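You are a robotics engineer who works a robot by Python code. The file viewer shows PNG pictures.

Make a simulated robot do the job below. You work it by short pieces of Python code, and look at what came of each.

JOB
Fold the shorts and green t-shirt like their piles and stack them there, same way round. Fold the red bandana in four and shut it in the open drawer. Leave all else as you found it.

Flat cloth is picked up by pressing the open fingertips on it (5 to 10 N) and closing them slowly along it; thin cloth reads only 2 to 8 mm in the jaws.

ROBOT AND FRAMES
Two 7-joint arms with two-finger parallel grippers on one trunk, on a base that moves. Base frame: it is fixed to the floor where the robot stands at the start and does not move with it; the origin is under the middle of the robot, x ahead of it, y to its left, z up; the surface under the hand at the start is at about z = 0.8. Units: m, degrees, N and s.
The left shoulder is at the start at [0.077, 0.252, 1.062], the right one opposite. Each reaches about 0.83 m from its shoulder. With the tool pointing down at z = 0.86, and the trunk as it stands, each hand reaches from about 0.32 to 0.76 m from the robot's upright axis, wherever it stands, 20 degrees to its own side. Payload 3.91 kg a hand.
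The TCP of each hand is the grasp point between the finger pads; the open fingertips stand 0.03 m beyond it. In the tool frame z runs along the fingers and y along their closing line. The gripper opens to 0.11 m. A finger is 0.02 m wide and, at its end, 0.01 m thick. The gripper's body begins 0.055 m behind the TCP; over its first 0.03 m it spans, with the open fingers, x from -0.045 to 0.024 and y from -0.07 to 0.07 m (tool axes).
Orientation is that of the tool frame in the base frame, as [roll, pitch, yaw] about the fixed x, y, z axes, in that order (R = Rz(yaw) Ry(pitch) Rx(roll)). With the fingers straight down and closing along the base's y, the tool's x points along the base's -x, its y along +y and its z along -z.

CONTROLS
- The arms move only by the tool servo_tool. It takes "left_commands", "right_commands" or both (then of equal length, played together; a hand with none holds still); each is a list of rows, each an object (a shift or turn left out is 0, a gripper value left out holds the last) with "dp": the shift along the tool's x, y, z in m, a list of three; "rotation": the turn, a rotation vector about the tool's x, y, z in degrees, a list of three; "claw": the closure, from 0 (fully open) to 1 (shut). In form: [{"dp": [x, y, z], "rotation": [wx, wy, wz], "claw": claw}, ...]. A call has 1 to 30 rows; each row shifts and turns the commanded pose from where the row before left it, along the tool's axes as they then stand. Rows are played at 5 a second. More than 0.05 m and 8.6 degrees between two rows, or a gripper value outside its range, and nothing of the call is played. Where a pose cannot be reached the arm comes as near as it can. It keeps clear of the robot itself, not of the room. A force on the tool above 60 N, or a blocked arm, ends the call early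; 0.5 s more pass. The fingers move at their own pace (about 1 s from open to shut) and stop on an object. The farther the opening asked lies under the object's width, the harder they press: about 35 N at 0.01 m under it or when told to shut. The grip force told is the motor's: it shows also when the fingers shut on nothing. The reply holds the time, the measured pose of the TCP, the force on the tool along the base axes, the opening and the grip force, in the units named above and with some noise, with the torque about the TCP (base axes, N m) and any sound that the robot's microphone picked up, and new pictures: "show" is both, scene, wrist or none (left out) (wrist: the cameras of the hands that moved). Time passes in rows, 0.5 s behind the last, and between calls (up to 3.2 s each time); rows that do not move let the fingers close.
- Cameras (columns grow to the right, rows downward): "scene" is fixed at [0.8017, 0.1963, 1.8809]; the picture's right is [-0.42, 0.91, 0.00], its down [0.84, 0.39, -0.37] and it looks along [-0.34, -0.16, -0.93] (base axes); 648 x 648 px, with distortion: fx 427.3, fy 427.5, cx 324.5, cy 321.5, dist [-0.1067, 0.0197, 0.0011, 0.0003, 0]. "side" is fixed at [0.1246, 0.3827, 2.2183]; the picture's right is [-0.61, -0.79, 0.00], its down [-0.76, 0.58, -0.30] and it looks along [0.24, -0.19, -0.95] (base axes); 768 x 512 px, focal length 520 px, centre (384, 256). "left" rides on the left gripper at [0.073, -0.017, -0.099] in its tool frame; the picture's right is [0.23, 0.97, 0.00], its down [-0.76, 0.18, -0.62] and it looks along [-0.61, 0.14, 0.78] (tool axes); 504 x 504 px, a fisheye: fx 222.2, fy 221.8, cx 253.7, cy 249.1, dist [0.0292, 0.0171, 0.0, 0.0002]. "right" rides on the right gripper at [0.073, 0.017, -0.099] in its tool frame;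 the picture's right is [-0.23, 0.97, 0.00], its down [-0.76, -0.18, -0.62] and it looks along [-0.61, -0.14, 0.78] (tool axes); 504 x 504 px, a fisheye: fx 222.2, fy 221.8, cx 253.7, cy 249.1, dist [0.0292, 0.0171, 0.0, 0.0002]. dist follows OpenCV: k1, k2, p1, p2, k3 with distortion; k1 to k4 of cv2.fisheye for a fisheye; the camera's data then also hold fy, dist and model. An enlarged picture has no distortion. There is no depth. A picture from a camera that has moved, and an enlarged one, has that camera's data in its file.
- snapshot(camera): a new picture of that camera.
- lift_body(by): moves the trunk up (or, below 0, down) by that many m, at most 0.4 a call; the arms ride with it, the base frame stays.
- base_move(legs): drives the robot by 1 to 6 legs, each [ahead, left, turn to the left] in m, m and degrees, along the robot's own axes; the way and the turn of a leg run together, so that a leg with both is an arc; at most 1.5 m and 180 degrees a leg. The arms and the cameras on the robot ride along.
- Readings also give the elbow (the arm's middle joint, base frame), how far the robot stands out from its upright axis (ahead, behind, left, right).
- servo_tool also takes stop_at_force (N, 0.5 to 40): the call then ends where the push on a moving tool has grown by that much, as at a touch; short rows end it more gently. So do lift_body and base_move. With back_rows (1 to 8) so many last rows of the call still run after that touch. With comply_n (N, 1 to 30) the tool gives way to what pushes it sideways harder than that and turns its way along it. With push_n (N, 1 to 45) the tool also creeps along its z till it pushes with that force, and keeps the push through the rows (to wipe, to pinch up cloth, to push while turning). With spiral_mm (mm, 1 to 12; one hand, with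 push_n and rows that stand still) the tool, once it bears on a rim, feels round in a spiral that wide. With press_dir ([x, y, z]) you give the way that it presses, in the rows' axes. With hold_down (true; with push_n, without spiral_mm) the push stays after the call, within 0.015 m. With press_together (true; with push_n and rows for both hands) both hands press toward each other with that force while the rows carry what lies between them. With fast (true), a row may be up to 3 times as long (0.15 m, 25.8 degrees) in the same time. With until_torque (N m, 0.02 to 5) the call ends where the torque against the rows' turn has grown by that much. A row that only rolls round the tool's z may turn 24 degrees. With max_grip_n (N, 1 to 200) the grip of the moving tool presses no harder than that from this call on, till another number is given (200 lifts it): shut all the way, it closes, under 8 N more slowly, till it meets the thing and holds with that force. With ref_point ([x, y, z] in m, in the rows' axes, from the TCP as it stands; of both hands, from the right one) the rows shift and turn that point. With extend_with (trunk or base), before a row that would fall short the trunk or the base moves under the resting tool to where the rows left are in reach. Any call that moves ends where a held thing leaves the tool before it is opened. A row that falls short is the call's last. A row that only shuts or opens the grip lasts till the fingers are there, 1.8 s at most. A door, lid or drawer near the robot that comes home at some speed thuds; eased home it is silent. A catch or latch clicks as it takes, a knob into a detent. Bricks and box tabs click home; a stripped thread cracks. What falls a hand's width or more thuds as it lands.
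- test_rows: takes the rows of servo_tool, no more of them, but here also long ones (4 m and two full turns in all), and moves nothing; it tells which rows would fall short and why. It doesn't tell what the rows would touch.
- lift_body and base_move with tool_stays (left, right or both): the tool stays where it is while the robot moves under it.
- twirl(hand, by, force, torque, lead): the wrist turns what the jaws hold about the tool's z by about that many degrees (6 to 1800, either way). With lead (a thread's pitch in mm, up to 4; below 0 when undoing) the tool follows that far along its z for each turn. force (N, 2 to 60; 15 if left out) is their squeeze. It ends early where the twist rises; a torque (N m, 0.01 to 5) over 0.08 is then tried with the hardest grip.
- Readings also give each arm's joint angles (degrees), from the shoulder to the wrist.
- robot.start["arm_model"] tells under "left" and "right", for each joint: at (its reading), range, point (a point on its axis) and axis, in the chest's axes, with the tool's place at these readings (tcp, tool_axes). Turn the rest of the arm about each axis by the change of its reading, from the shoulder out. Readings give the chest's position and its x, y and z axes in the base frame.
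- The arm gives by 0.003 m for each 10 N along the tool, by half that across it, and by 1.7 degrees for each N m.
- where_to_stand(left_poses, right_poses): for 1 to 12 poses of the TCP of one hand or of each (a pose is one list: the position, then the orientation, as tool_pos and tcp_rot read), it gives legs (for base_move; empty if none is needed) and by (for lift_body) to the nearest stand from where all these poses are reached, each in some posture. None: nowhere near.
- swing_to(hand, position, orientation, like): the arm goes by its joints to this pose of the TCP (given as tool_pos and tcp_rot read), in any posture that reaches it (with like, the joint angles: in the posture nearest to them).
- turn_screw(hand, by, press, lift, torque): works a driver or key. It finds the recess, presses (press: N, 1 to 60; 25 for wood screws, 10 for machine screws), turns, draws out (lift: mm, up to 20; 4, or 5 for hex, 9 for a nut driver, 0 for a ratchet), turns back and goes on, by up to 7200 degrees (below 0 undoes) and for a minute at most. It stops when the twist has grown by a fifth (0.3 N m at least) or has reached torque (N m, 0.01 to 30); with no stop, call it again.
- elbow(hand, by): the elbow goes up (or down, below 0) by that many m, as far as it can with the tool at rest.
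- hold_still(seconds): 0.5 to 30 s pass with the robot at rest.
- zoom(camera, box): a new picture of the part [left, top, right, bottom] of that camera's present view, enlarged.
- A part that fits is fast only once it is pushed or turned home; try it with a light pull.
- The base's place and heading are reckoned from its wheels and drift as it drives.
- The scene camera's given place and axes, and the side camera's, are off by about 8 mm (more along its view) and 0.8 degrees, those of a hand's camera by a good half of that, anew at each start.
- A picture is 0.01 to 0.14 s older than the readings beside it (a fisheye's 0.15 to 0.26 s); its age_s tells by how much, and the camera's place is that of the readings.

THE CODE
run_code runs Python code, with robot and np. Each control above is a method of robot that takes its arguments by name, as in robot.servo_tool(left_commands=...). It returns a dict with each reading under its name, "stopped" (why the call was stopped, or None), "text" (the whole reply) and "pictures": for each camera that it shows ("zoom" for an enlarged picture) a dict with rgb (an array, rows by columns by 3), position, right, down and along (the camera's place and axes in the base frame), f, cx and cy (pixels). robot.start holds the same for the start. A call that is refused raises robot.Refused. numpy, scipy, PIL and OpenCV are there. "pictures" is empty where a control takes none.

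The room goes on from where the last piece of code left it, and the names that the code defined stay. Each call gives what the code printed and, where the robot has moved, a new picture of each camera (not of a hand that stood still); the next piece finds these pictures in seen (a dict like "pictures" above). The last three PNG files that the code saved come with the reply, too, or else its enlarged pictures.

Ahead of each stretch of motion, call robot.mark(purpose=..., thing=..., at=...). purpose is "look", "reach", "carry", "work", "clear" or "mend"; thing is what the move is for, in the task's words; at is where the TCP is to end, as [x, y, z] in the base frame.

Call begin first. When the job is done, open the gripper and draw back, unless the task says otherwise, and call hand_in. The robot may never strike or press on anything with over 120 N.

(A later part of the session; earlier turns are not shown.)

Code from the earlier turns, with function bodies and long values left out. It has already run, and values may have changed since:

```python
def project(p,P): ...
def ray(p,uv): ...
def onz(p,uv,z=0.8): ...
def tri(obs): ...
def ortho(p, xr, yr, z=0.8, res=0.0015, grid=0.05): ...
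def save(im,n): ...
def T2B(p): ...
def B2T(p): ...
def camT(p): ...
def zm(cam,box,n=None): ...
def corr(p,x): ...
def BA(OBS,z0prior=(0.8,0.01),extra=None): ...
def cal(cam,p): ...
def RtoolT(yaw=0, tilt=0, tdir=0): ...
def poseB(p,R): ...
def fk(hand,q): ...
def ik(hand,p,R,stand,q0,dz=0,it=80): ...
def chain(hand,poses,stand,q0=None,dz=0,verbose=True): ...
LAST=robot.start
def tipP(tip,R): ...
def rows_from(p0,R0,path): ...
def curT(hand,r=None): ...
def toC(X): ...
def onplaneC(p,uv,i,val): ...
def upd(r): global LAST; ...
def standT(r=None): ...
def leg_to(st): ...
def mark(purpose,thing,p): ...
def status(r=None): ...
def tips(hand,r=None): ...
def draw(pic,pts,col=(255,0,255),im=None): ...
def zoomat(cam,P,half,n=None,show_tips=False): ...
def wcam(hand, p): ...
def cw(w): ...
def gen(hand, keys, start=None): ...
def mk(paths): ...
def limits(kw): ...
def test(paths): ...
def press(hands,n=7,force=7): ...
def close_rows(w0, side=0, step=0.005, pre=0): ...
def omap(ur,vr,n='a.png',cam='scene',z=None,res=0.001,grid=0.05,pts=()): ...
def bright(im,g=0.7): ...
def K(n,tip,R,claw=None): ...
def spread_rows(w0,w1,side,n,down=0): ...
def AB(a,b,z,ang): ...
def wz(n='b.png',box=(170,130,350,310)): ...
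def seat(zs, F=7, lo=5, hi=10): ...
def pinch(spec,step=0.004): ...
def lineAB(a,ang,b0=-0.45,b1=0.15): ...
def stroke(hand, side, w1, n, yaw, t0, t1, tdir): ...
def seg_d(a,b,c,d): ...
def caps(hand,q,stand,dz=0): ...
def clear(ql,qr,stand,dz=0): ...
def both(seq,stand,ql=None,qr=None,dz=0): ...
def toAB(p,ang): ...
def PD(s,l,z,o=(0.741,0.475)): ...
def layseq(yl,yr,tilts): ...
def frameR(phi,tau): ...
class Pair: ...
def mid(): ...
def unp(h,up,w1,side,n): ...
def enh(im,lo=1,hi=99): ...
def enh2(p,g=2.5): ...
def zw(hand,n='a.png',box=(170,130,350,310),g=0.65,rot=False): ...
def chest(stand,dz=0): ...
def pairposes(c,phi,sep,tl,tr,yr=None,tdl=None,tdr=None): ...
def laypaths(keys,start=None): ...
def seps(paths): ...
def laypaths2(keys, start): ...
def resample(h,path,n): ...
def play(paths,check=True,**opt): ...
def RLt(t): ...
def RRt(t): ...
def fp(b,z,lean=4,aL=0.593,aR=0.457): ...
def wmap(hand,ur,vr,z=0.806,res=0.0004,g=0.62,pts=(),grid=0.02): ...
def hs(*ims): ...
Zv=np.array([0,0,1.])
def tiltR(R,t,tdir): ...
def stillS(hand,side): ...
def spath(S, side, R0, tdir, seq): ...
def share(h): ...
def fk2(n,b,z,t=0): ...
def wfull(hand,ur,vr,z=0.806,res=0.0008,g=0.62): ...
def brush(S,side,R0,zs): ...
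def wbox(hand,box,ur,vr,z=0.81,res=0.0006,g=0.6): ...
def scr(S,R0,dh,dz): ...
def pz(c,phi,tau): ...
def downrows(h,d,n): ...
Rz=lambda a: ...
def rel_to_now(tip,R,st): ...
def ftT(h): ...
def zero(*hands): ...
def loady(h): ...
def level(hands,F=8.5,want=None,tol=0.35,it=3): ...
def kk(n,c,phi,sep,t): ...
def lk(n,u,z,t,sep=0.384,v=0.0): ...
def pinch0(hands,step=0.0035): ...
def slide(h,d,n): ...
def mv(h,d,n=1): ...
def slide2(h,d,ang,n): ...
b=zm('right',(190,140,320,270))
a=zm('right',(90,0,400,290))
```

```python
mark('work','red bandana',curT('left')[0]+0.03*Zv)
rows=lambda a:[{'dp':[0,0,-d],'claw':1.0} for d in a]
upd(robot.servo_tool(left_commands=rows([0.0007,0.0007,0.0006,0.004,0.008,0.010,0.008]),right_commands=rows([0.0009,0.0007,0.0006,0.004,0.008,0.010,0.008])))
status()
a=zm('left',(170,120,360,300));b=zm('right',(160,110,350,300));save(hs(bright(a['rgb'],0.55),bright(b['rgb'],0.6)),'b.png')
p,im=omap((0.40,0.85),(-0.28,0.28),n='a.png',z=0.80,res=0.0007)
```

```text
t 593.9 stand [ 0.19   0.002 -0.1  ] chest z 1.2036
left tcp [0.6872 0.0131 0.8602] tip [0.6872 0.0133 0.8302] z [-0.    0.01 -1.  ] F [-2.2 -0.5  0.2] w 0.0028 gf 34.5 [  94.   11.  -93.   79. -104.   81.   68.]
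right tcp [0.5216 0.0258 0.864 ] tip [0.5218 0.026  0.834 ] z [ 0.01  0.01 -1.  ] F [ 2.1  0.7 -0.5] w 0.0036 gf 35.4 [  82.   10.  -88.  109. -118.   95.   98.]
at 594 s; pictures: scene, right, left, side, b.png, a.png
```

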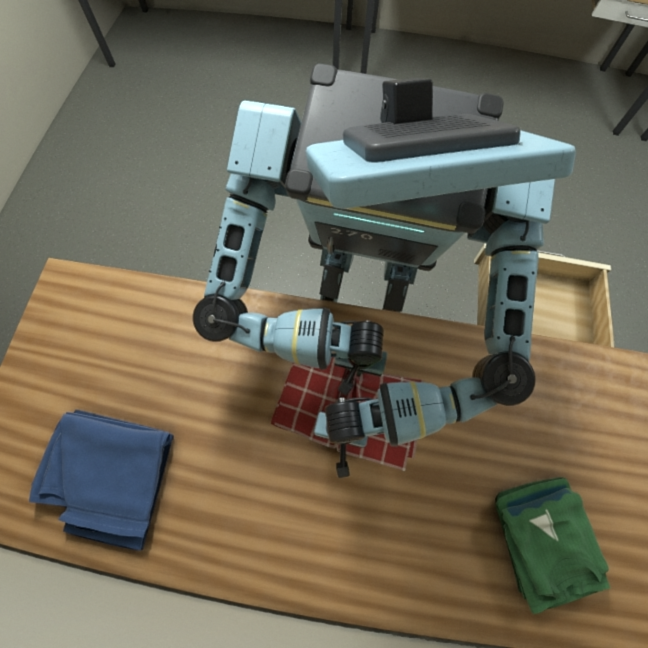

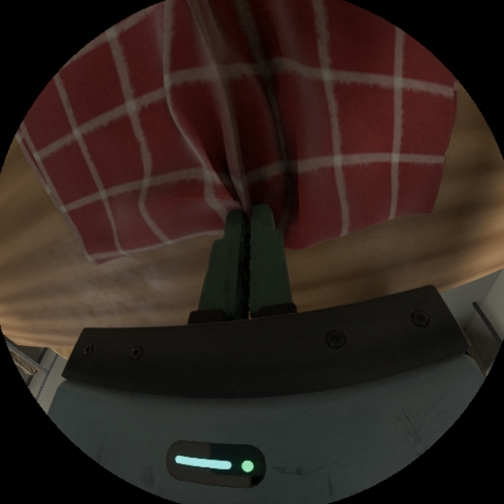

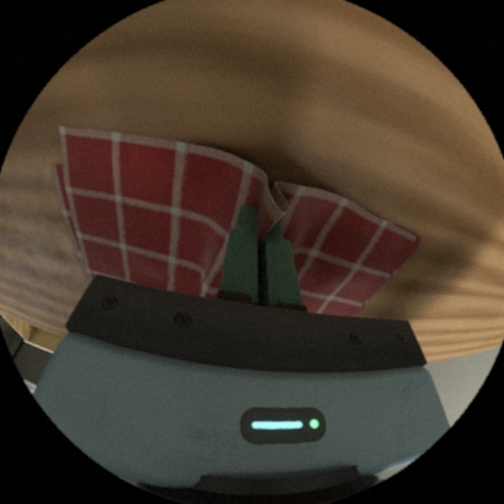

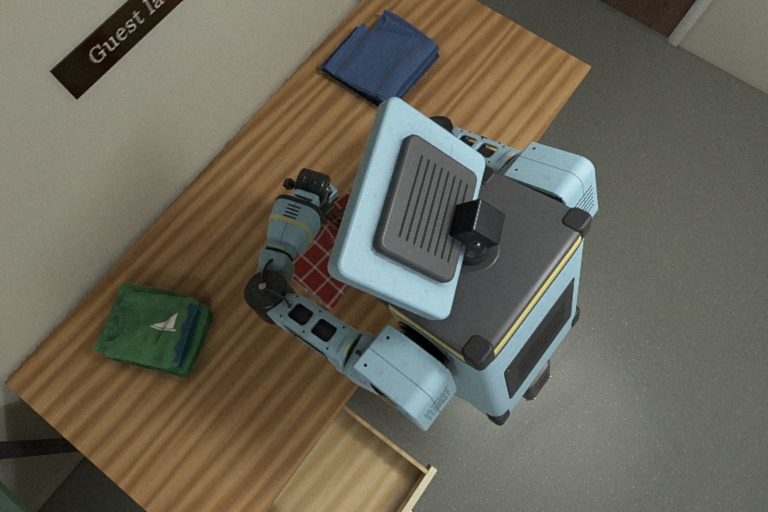

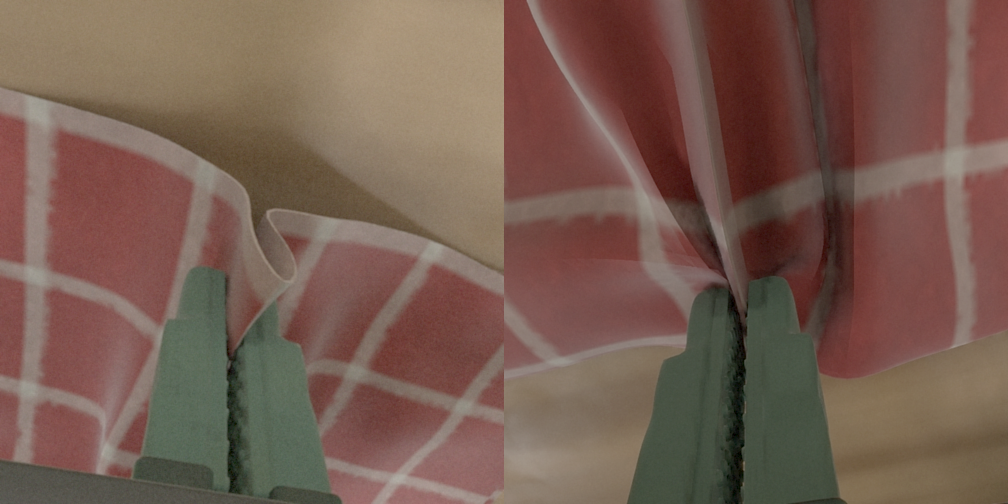

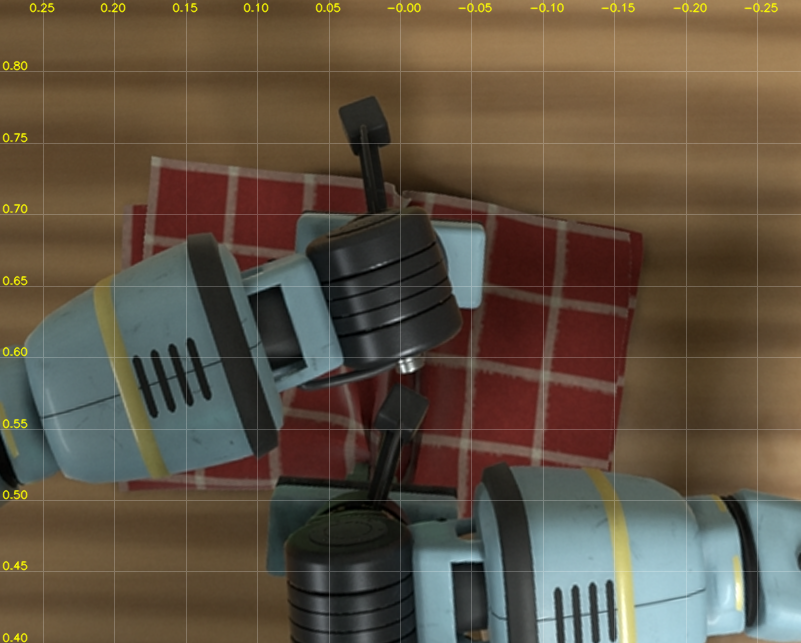

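```python
a=zm('left',(235,160,315,240));save(bright(a['rgb'],0.5),'a.png')
p=zoomat('scene',(0.71,0.0,0.82),0.07);save(bright(p['rgb'],0.6),'b.png')
p=zoomat('scene',(0.56,0.0,0.82),0.10);save(bright(p['rgb'],0.6),'c.png')
```

```text
at 594 s; pictures: a.png, b.png, c.png
```

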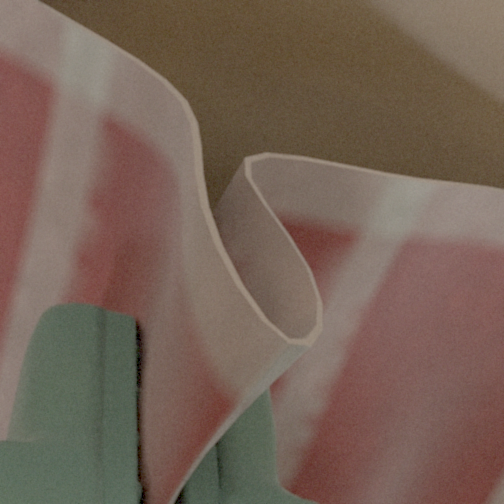

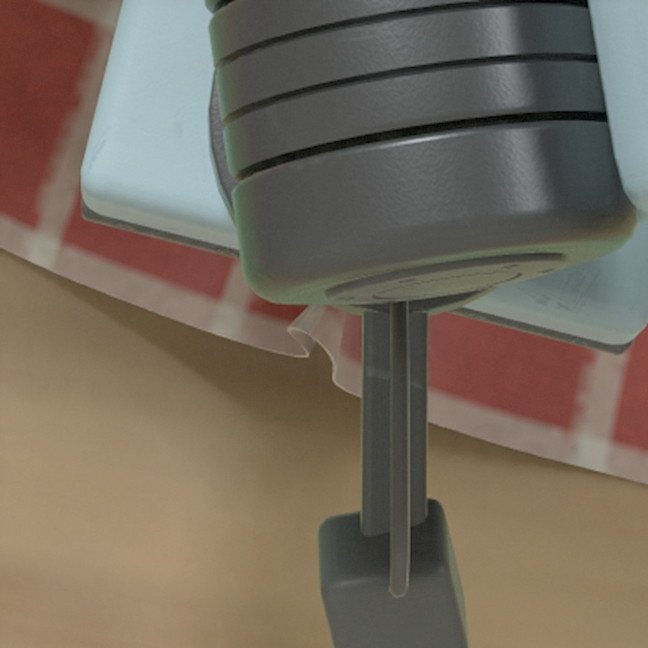

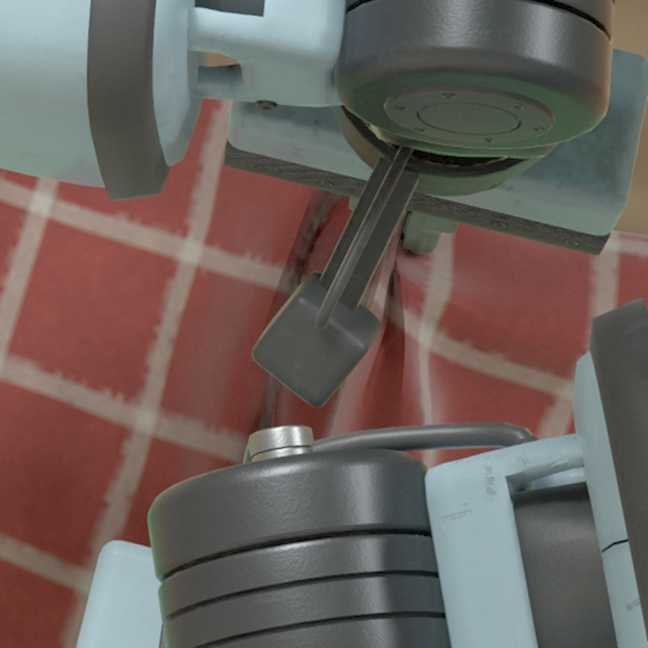

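```python
RL0=curT('left')[1];tipL0=curT('left')[0]+0.03*RL0[:,2]
mark('mend','red bandana',(0.66,0.013,0.86))
play({'left':gen('left',[K(6,tipL0+np.array([-0.035,0.0,0.001]),tiltR(RL0,15,180))])})
status()
a=zm('left',(150,100,380,300));save(bright(a['rgb'],0.6),'b.png')
p,im=omap((0.40,0.85),(-0.28,0.28),n='a.png',z=0.80,res=0.0007)
```

```text
t 595.4 stand [ 0.19   0.002 -0.1  ] chest z 1.2036
left tcp [0.6611 0.0127 0.8608] tip [0.6533 0.0128 0.8318] z [-0.26  0.   -0.97] F [ 0.1 -0.5  0.2] w 0.0028 gf 35.1 [ 92.   9. -90.  72. -92.  89.  62.]
right tcp [0.5211 0.0258 0.864 ] tip [0.5212 0.026  0.834 ] z [ 0.    0.01 -1.  ] F [-0.2  0.7 -0.2] w 0.0031 gf 34.5 [  82.   10.  -88.  109. -118.   95.   98.]
at 596 s; pictures: scene, left, side, b.png, a.png
```

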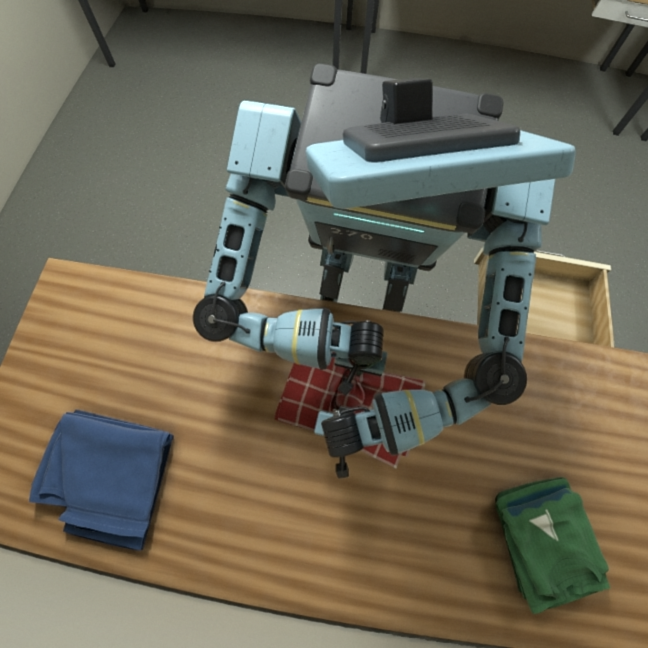

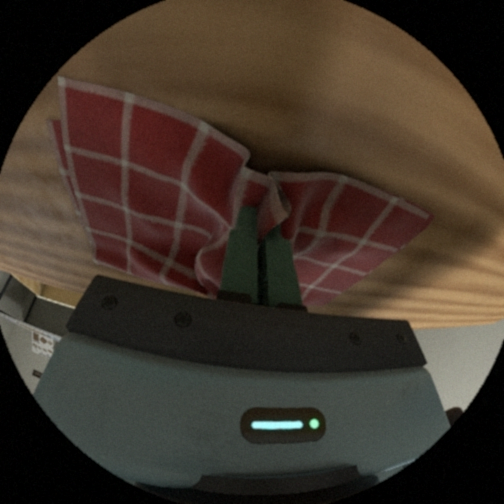

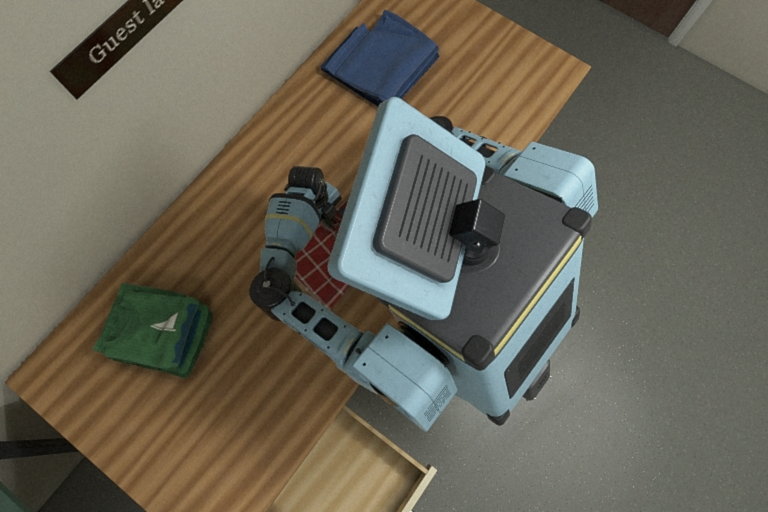

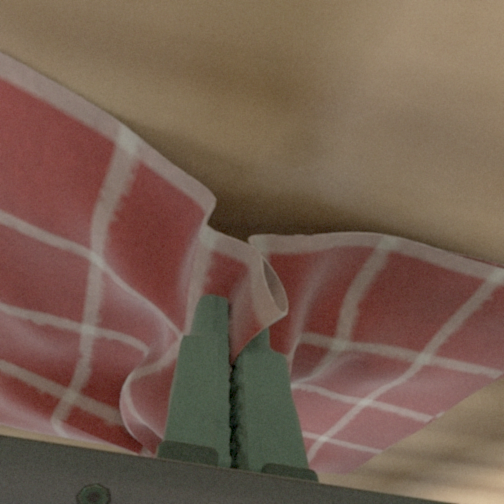

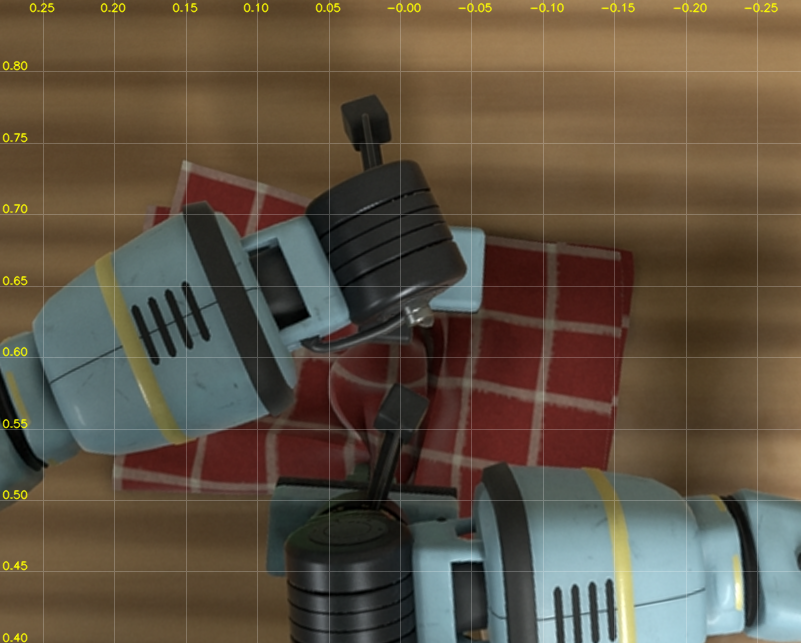

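```python
RR0=curT('right')[1];tipR0=curT('right')[0]+0.03*RR0[:,2]
mark('work','red bandana',(0.685,0.013,0.96))
play({'left':gen('left',[K(4,tipL0+np.array([-0.008,0,0.02]),tiltR(RL0,3,180)),K(10,(tipL0[0]-0.003,tipL0[1],0.93),RL0)]),
      'right':gen('right',[K(4,tipR0+np.array([0,0,0.02]),RR0),K(10,(tipR0[0],tipR0[1],0.933),RR0)])})
status()
a=zm('left',(130,100,400,320));b=zm('right',(90,0,400,290));save(hs(bright(a['rgb'],0.6),bright(b['rgb'],0.7)),'b.png')
```

```text
t 598.0 stand [ 0.19   0.002 -0.1  ] chest z 1.2039
left tcp [0.6836 0.0132 0.9597] tip [0.6835 0.0135 0.9297] z [-0.    0.01 -1.  ] F [-2.1 -0.2  0.1] w 0.0028 gf 35.1 [102.  13. -88.  86. -97.  90.  71.]
right tcp [0.5217 0.0255 0.9627] tip [0.5218 0.0259 0.9327] z [ 0.    0.01 -1.  ] F [ 2.   0.7 -0.6] w 0.0032 gf 34.7 [  96.   10.  -85.  114. -102.   97.  104.]
at 598 s; pictures: scene, right, left, side, b.png
```

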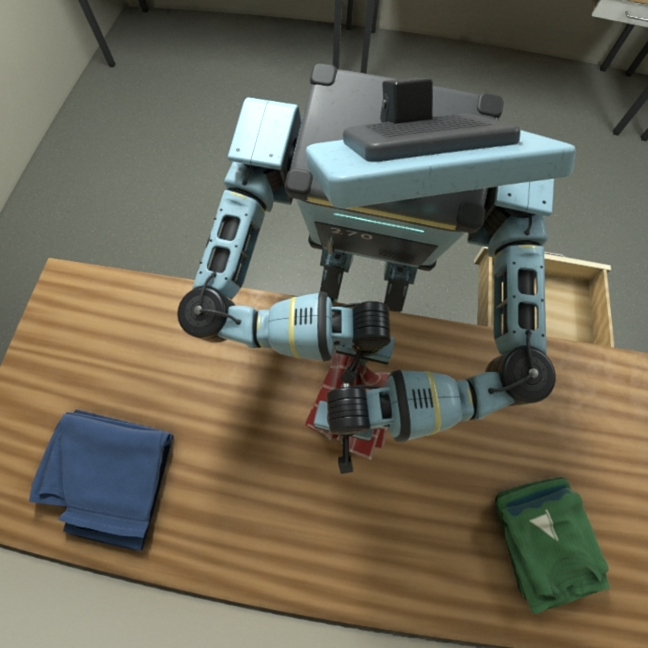

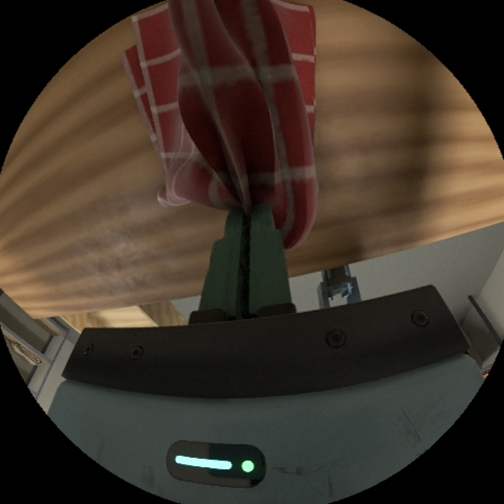

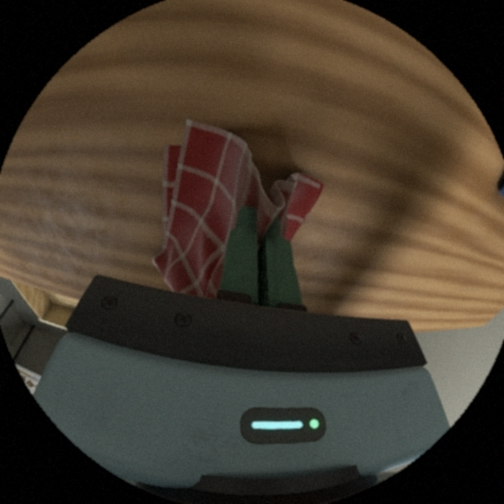

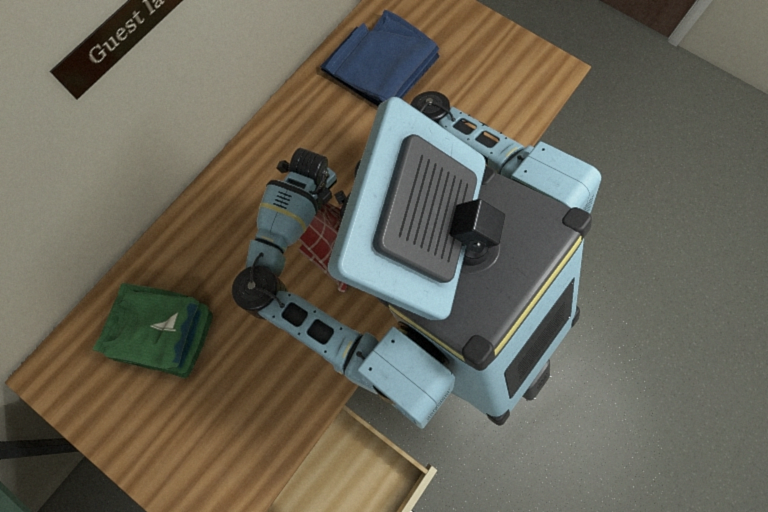

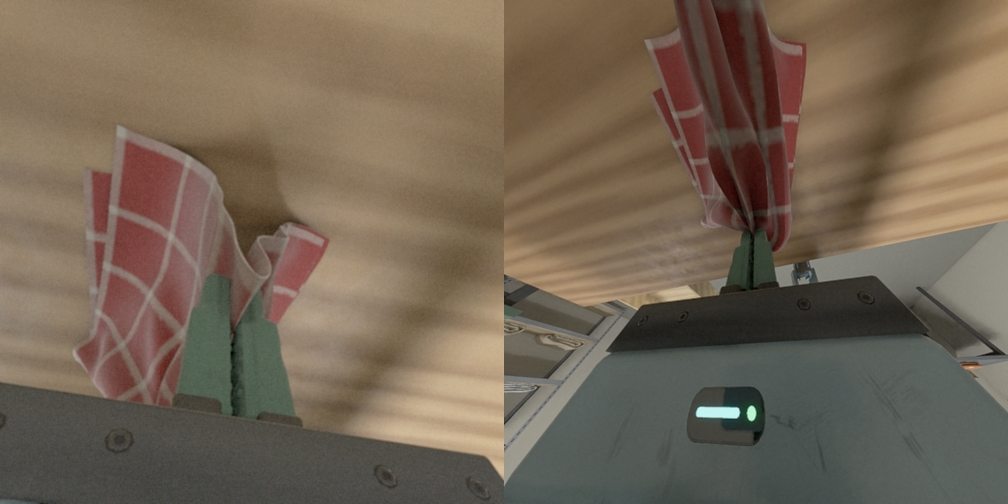

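```python
a=zm('right',(150,20,350,270));save(bright(a['rgb'],0.55),'b.png')
a=zm('left',(220,140,340,260));save(bright(a['rgb'],0.55),'a.png')
```

```text
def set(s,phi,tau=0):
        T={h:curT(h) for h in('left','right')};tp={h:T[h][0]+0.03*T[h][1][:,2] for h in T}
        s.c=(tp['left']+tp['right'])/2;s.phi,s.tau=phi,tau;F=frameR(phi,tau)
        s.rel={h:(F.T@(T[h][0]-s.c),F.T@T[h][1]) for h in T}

at 598 s; pictures: b.png, a.png
```

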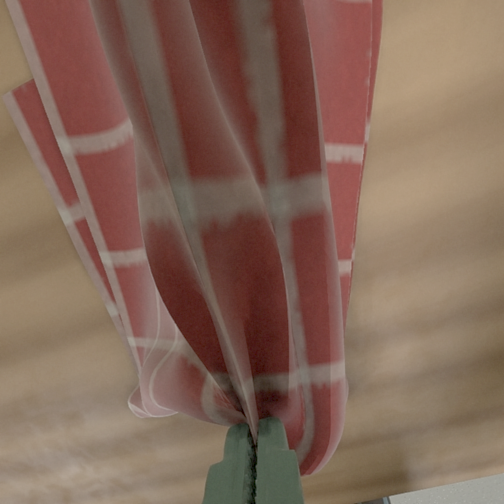

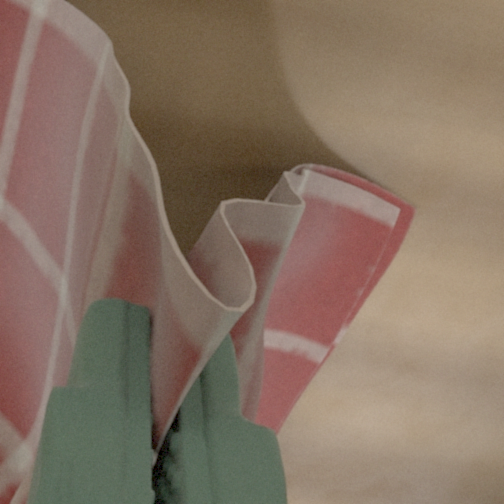

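```python
PQ=Pair(-90,0);c1=PQ.c.copy();print(c1)
dv=(curT('left')[0]-curT('right')[0]);print(np.degrees(np.arctan2(dv[1],dv[0])),np.linalg.norm(dv))
ph0=-90;phi_end=4.3
keys=[(6,(0.603,0.018,1.005),-88,0,-0.001),(12,(0.60,0.01,1.035),-50,0,-0.001),(21,(0.59,0.0,1.035),phi_end,0,-0.001)]
P=PQ.paths(keys,(c1,-90,0,0))
print(limits(mk(P)));print(robot.test_rows(**mk(P))['text'])
for h in P: print(h,np.round(P[h][-1][0],3),np.round(P[h][-1][1],2))
```

```text
[0.6026 0.0197 0.9312]
-4.3638206315897685 0.16237610661670643
{'left_commands': (21, np.float64(0.015), np.float64(8.1)), 'right_commands': (21, np.float64(0.015), np.float64(8.1))}
every row is in reach
left [0.591 0.08  1.063] [[-0.05  1.   -0.01]
 [ 1.    0.05 -0.  ]
 [-0.   -0.01 -1.  ]]
right [ 0.59  -0.08   1.066] [[-0.06  1.   -0.01]
 [ 1.    0.06  0.  ]
 [ 0.   -0.01 -1.  ]]
at 598 s; pictures: scene, side
```

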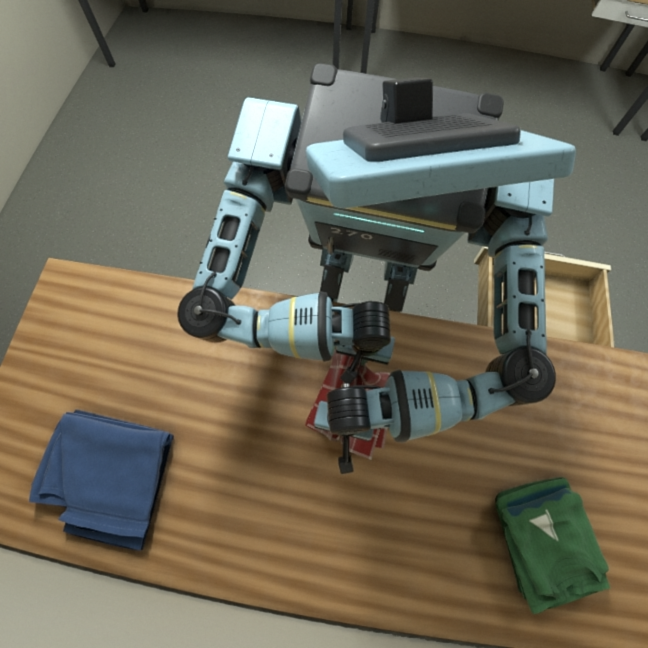

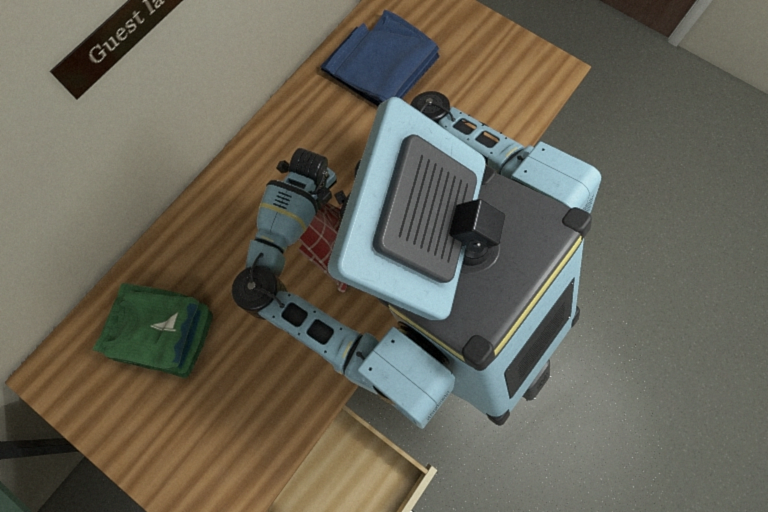

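```python
keys=[(6,(0.603,0.018,1.005),-88,0,-0.001),(12,(0.60,0.01,1.035),-50,0,-0.003),(21,(0.59,0.0,1.035),2.0,0,-0.0045)]
P=PQ.paths(keys,(c1,-90,0,0))
mark('carry','red bandana',(0.59,0.08,1.063))
play(P)
status()
wz('b.png',(120,60,400,340))
p=zoomat('scene',(0.59,0.0,0.98),0.2);save(bright(p['rgb'],0.7),'c.png')
```

```text
t 602.8 stand [ 0.19   0.002 -0.1  ] chest z 1.2036
left tcp [0.5929 0.0775 1.0619] tip [0.5927 0.0773 1.0319] z [-0.01 -0.01 -1.  ] F [-0.4 -0.5  0.1] w 0.0028 gf 34.7 [ 134.   26. -107.  114.  -72.   76.  172.]
right tcp [ 0.5865 -0.076   1.0657] tip [ 0.5862 -0.076   1.0357] z [-0.01 -0.   -1.  ] F [-0.   0.6 -0.5] w 0.003 gf 34.5 [110.  27. -80. 114. -85. 100.  -3.]
at 603 s; pictures: scene, right, left, side, b.png, c.png
```

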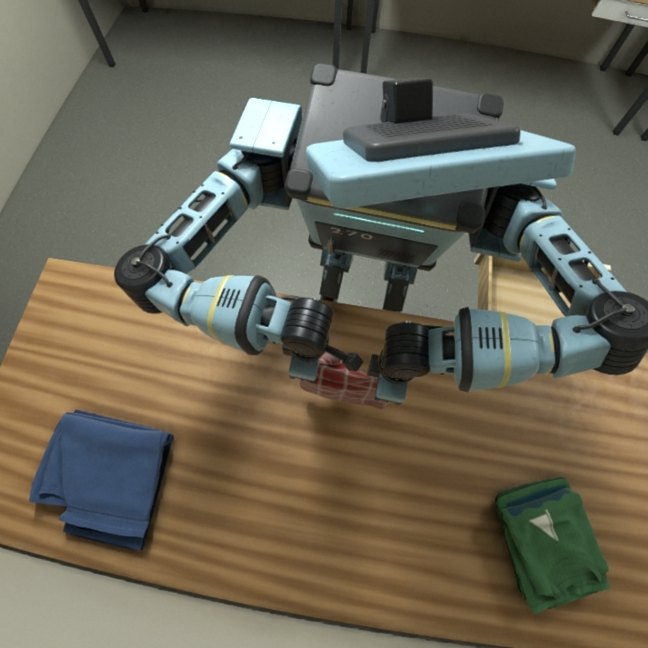

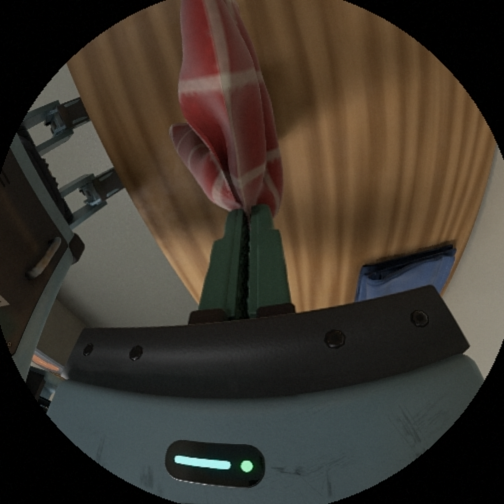

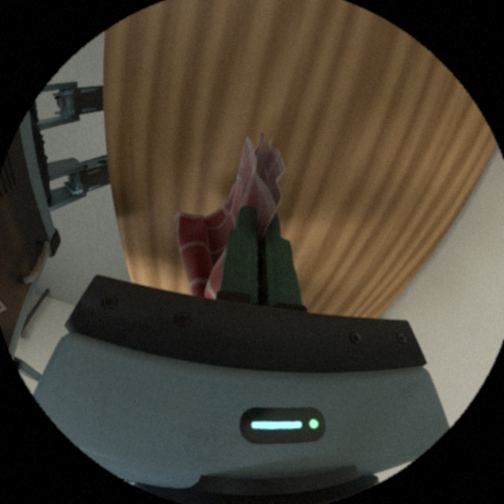

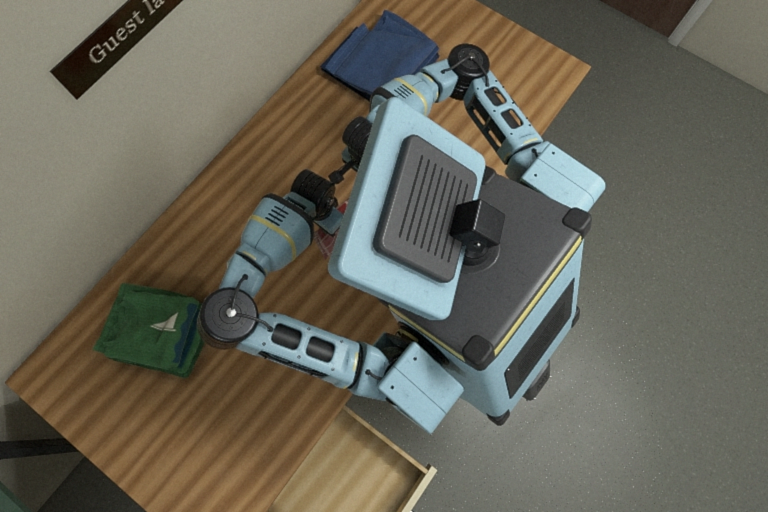

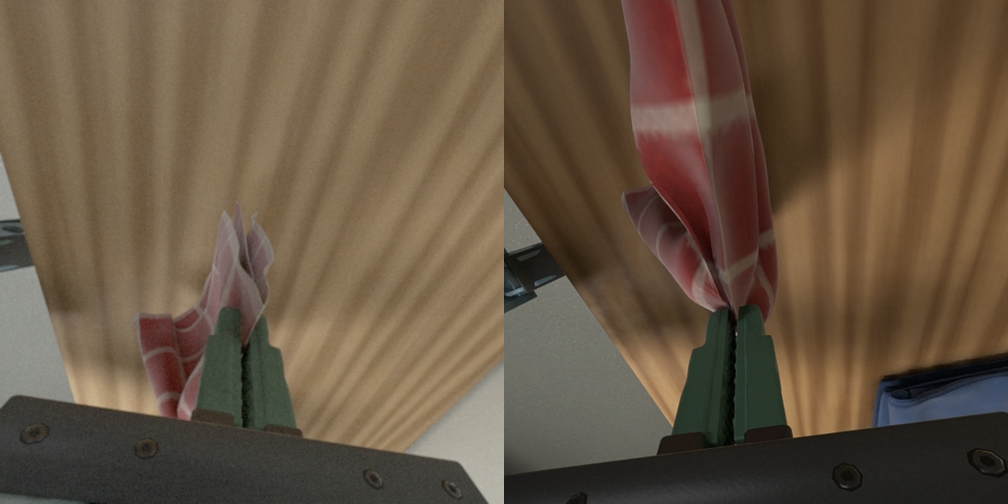

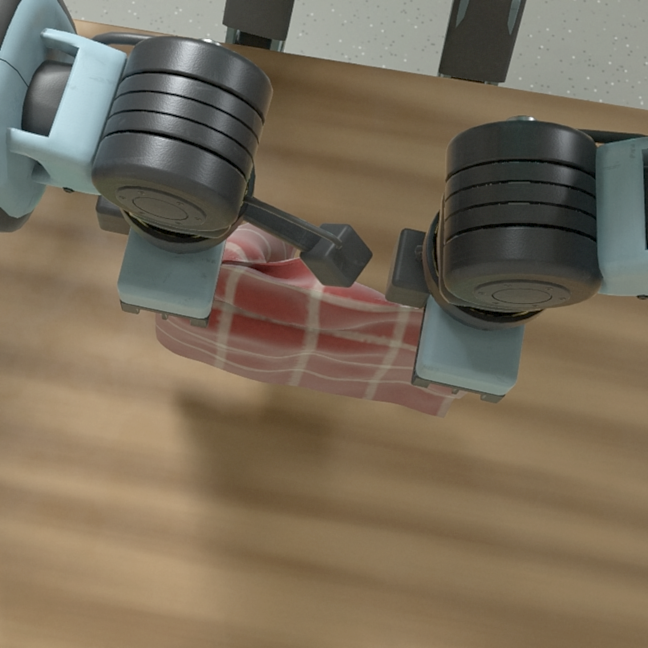

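```python
A=wcam('left',zm('left',(150,110,330,300)));B=wcam('right',zm('right',(140,70,310,240)))
save(hs(bright(A['rgb'],0.6),bright(B['rgb'],0.6)),'b.png')
p=zoomat('scene',(0.57,-0.02,0.95),0.09);save(bright(p['rgb'],0.8),'c.png')
p2=zoomat('side',(0.59,0.03,0.92),0.12);save(bright(p2['rgb'],0.7),'a.png')
```

```text
at 604 s; pictures: b.png, c.png, a.png
```

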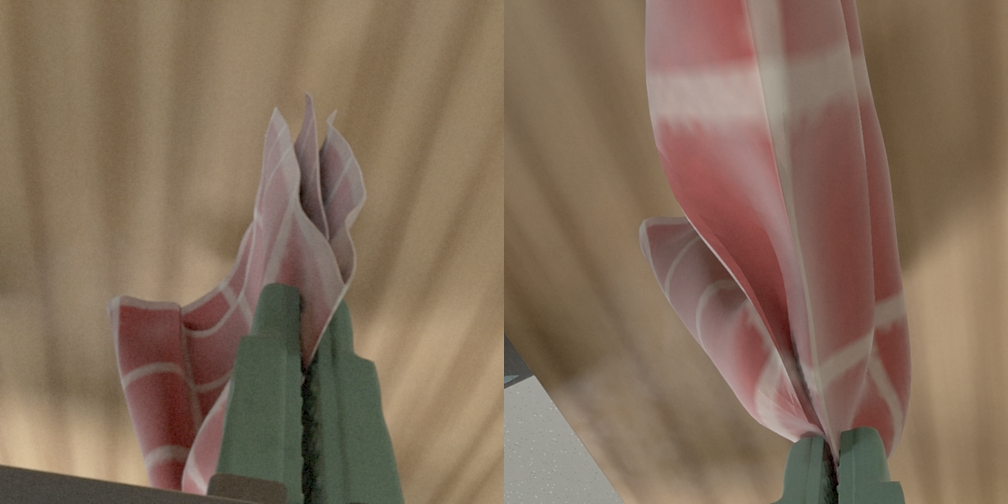

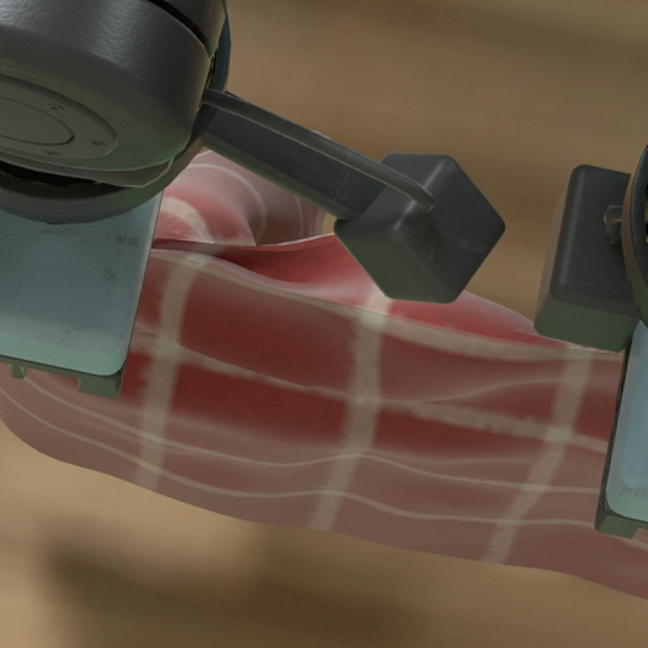

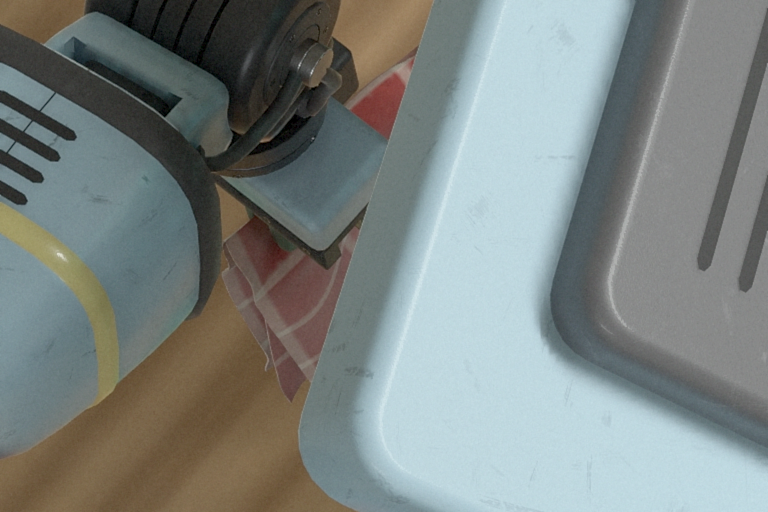

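```python
print('curl',tri([(A,(113,298)),(B,(644-504,221))]))
print('curl scene',tri([(A,(113,298)),(p,(322,133))]))
for uv in[(277,108),(307,95),(332,112)]:
    for uv2 in [(291,401),(268,371)]:
        print(uv,uv2,tri([(A,uv),(p2,uv2)]))
```

```text
curl (array([ 0.5044, -0.013 ,  0.9087]), [np.float64(0.0026521591762464544), np.float64(0.0026521591762465485)])
curl scene (array([ 0.4966, -0.029 ,  0.8837]), [np.float64(0.003368403678458273), np.float64(0.0033684036784583054)])
(277, 108) (291, 401) (array([0.5803, 0.1105, 0.9207]), [np.float64(0.0006228458698386089), np.float64(0.0006228458698385632)])
(277, 108) (268, 371) (array([0.58  , 0.1191, 0.982 ]), [np.float64(0.0018007274654511859), np.float64(0.0018007274654511772)])
(307, 95) (291, 401) (array([0.594 , 0.1067, 0.8724]), [np.float64(0.003992760371512295), np.float64(0.003992760371512318)])
(307, 95) (268, 371) (array([0.5897, 0.1169, 0.9507]), [np.float64(0.0052790677976944965), np.float64(0.0052790677976944506)])
(332, 112) (291, 401) (array([0.6183, 0.0894, 0.7837]), [np.float64(0.0022573091908156696), np.float64(0.002257309190815769)])
(332, 112) (268, 371) (array([0.6073, 0.1047, 0.8892]), [np.float64(0.0040845911589545), np.float64(0.004084591158954533)])
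at 604 s; pictures: none, as the robot has not moved
```

```python
sc=cal('scene',robot.snapshot(camera='scene')['pictures']['scene'])
for uv in[(337,68),(365,68),(110,65),(585,60),(598,80),(618,135),(350,25)]:
    print(uv,np.round(onz(sc,uv,0.0),2))
sd=cal('side',robot.snapshot(camera='side')['pictures']['side'])
for uv in[(672,45),(767,110)]: print('side',uv,np.round(onz(sd,uv,0.0),2))
st=(-0.33,0.56,0)
PD=Pair(2.0,0);c2=PD.c.copy();print(c2)
def dpose(c,phi,tau,dy=0): return tuple(PD.pose(h,c,phi,tau,dy) for h in('left','right'))
seq=[dpose((0.07,0.56,1.03),2,0),dpose((0.07,0.56,0.89),0,0),dpose((0.16,0.56,0.79),0,0),dpose((0.255,0.56,0.705),0,0),dpose((0.25,0.56,0.705),0,10),dpose((0.29,0.56,0.76),0,15)]
both(seq,st,dz=0.13)
```

```text
(337, 68) [-1.71 -0.37  0.  ]
(365, 68) [-1.75 -0.19  0.  ]
(110, 65) [-1.51 -1.9   0.  ]
(585, 60) [-2.25  1.34  0.  ]
(598, 80) [-2.05  1.41  0.  ]
(618, 135) [-1.53  1.48  0.  ]
(350, 25) [-2.2  -0.35  0.  ]
side (672, 45) [ 0.14 -2.02  0.  ]
side (767, 110) [-0.41 -1.95  0.  ]
[0.5894 0.0007 1.0338]
L [0.07 0.64 1.06] 0.000 [ 142   23 -117  113  -66   67  169] R [0.07 0.48 1.06] 0.000 [110  27 -80 114 -85  99  -4] (np.float64(0.011), 'wrist', 'cam')
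L [0.08 0.64 0.92] 0.000 [ 139    7 -141  111  -70   40  169] R [0.06 0.48 0.92] 0.000 [  97   28  -90  114 -103   89   -3] (np.float64(0.011), 'wrist', 'cam')
L [0.17 0.64 0.82] 0.000 [ 119    5 -141   83  -67   42  152] R [0.15 0.48 0.82] 0.000 [  90   21  -94   86 -107   78  -21] (np.float64(0.011), 'wrist', 'cam')
L [0.26 0.64 0.73] 0.000 [  93   -6 -133   29  -59   56  120] R [0.25 0.48 0.74] 0.000 [  84    2  -93   38 -104   68  -50] (np.float64(0.011), 'wrist', 'cam')
L [0.25 0.64 0.73] 0.000 [ 102   -2 -143   53  -69   38  142] R [0.24 0.48 0.74] 0.000 [  85   10  -98   58 -114   62  -33] (np.float64(0.011), 'wrist', 'cam')
L [0.29 0.64 0.79] 0.000 [ 108   -1 -143   55  -70   39  143] R [0.28 0.48 0.79] 0.000 [  90   11  -96   59 -115   63  -33] (np.float64(0.011), 'wrist', 'cam')
at 604 s; pictures: none, as the robot has not moved
```

```python
mark('carry','red bandana',(0.07,0.64,1.06))
l1=leg_to((-0.22,0.10,0));l2=[-0.11,0.455,0.0]
print(l1,l2)
r=upd(robot.base_move(legs=[l1,l2]))
print(r['text'][-600:])
status()
p,im=omap((-0.05,0.40),(0.30,0.82),n='a.png',z=0.775,res=0.0007)
```

```text
[-0.41020689005886374, 0.09743171706256096, 0.1000000000000032] [-0.11, 0.455, 0.0]
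bow: [-0.245, 0.8958, 1.3159]
right_tool_pos: [-0.0629, 0.4807, 1.0663]
right_tcp_rot: [-179.4, 0.0, 106.8]
right_contact_force: [-0.4, 0.3, -0.5]
right_ft_torque: [-0.04, -0.08, -0.04]
right_grip_width: 0.003
right_finger_force: 34.7
right_joint angles: [110.1, 26.8, -79.5, 114.2, -84.9, 99.6, -3.2]
right_elbow: [-0.0201, 0.1811, 1.2029]
trunk travel left (down, up): [-0.454, 0.06]
robot x, y, heading: [-0.4656, 0.4458, 15.8]
stands out: [0.46, 0.28, 0.44, 0.44]
chest position: [-0.438, 0.4522, 1.2039]
chest axes: [[0.9046, 0.2552, -0.3414], [-0.2712, 0.9625, 0.0006], [0.3288, 0.092, 0.9399]]
t 610.7 stand [-0.331  0.553  0.5  ] chest z 1.2039
left tcp [0.0724 0.6339 1.0626] tip [0.0722 0.6337 1.0326] z [-0.01 -0.01 -1.  ] F [ 0.1 -0.8  0.3] w 0.0028 gf 34.9 [ 134.   26. -107.  114.  -72.   76.  172.]
right tcp [0.0662 0.4803 1.0663] tip [0.0659 0.4803 1.0363] z [-0.01 -0.   -1.  ] F [-0.3  0.4 -0.5] w 0.003 gf 34.7 [110.  27. -80. 114. -85. 100.  -3.]
at 611 s; pictures: scene, right, left, side, a.png
```

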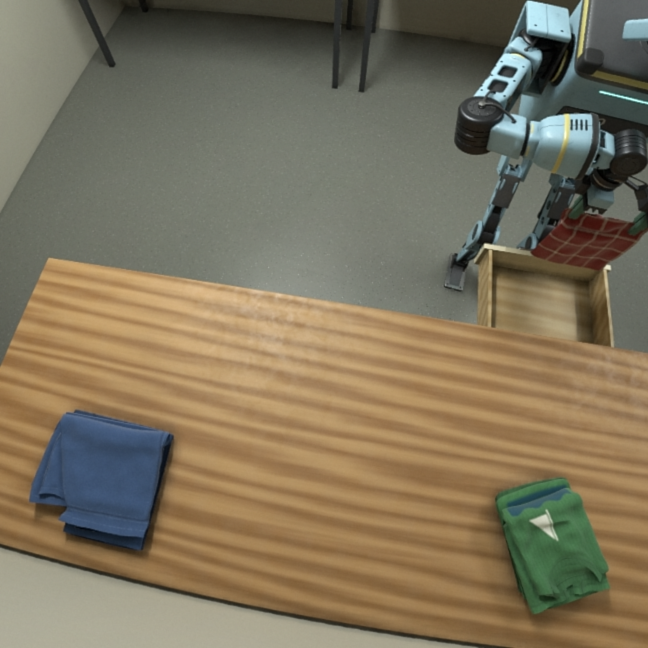

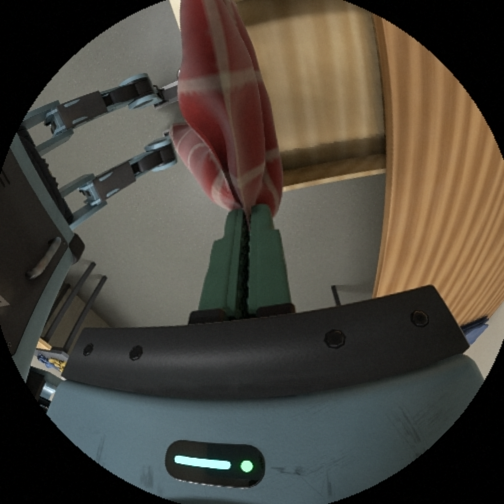

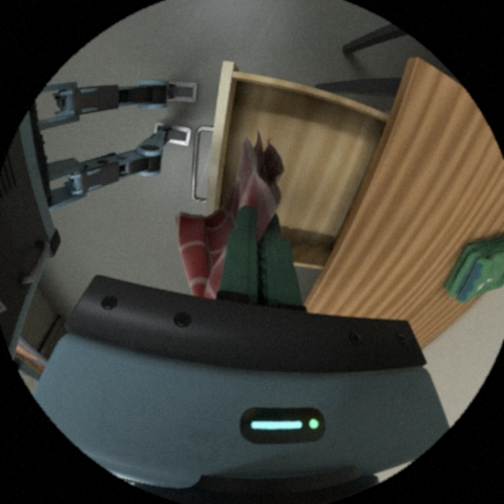

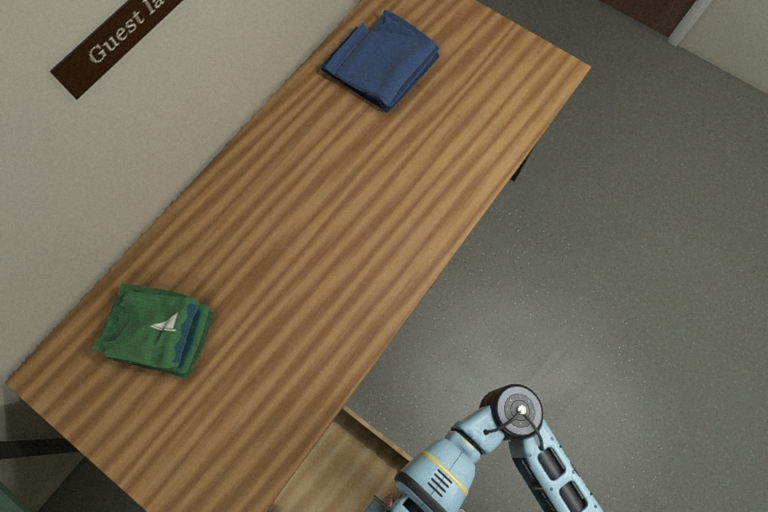

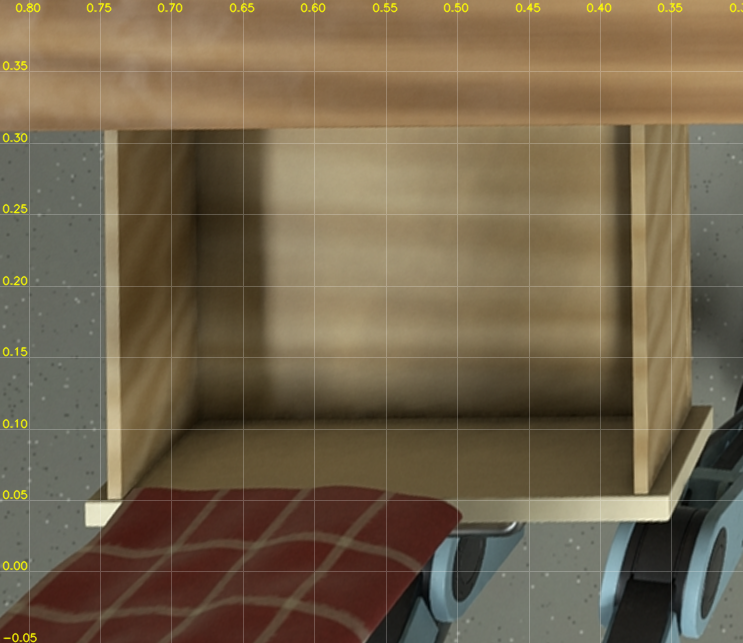

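```python
WL=wcam('left',zm('left',(150,30,450,330)));WR=wcam('right',zm('right',(130,0,430,260)))
a=ortho(WL,(-0.05,0.40),(0.30,0.82),0.775,0.0008,0.05);b=ortho(WR,(-0.05,0.40),(0.30,0.82),0.775,0.0008,0.05)
save(hs(bright(a,0.7),bright(b,0.7)),'a.png')
save(hs(bright(WL['rgb'],0.7),bright(WR['rgb'],0.7)),'b.png')
SC=zoomat('scene',(0.12,0.56,0.85),0.3);save(bright(SC['rgb'],0.7),'c.png')
```

```text
at 612 s; pictures: a.png, b.png, c.png
```

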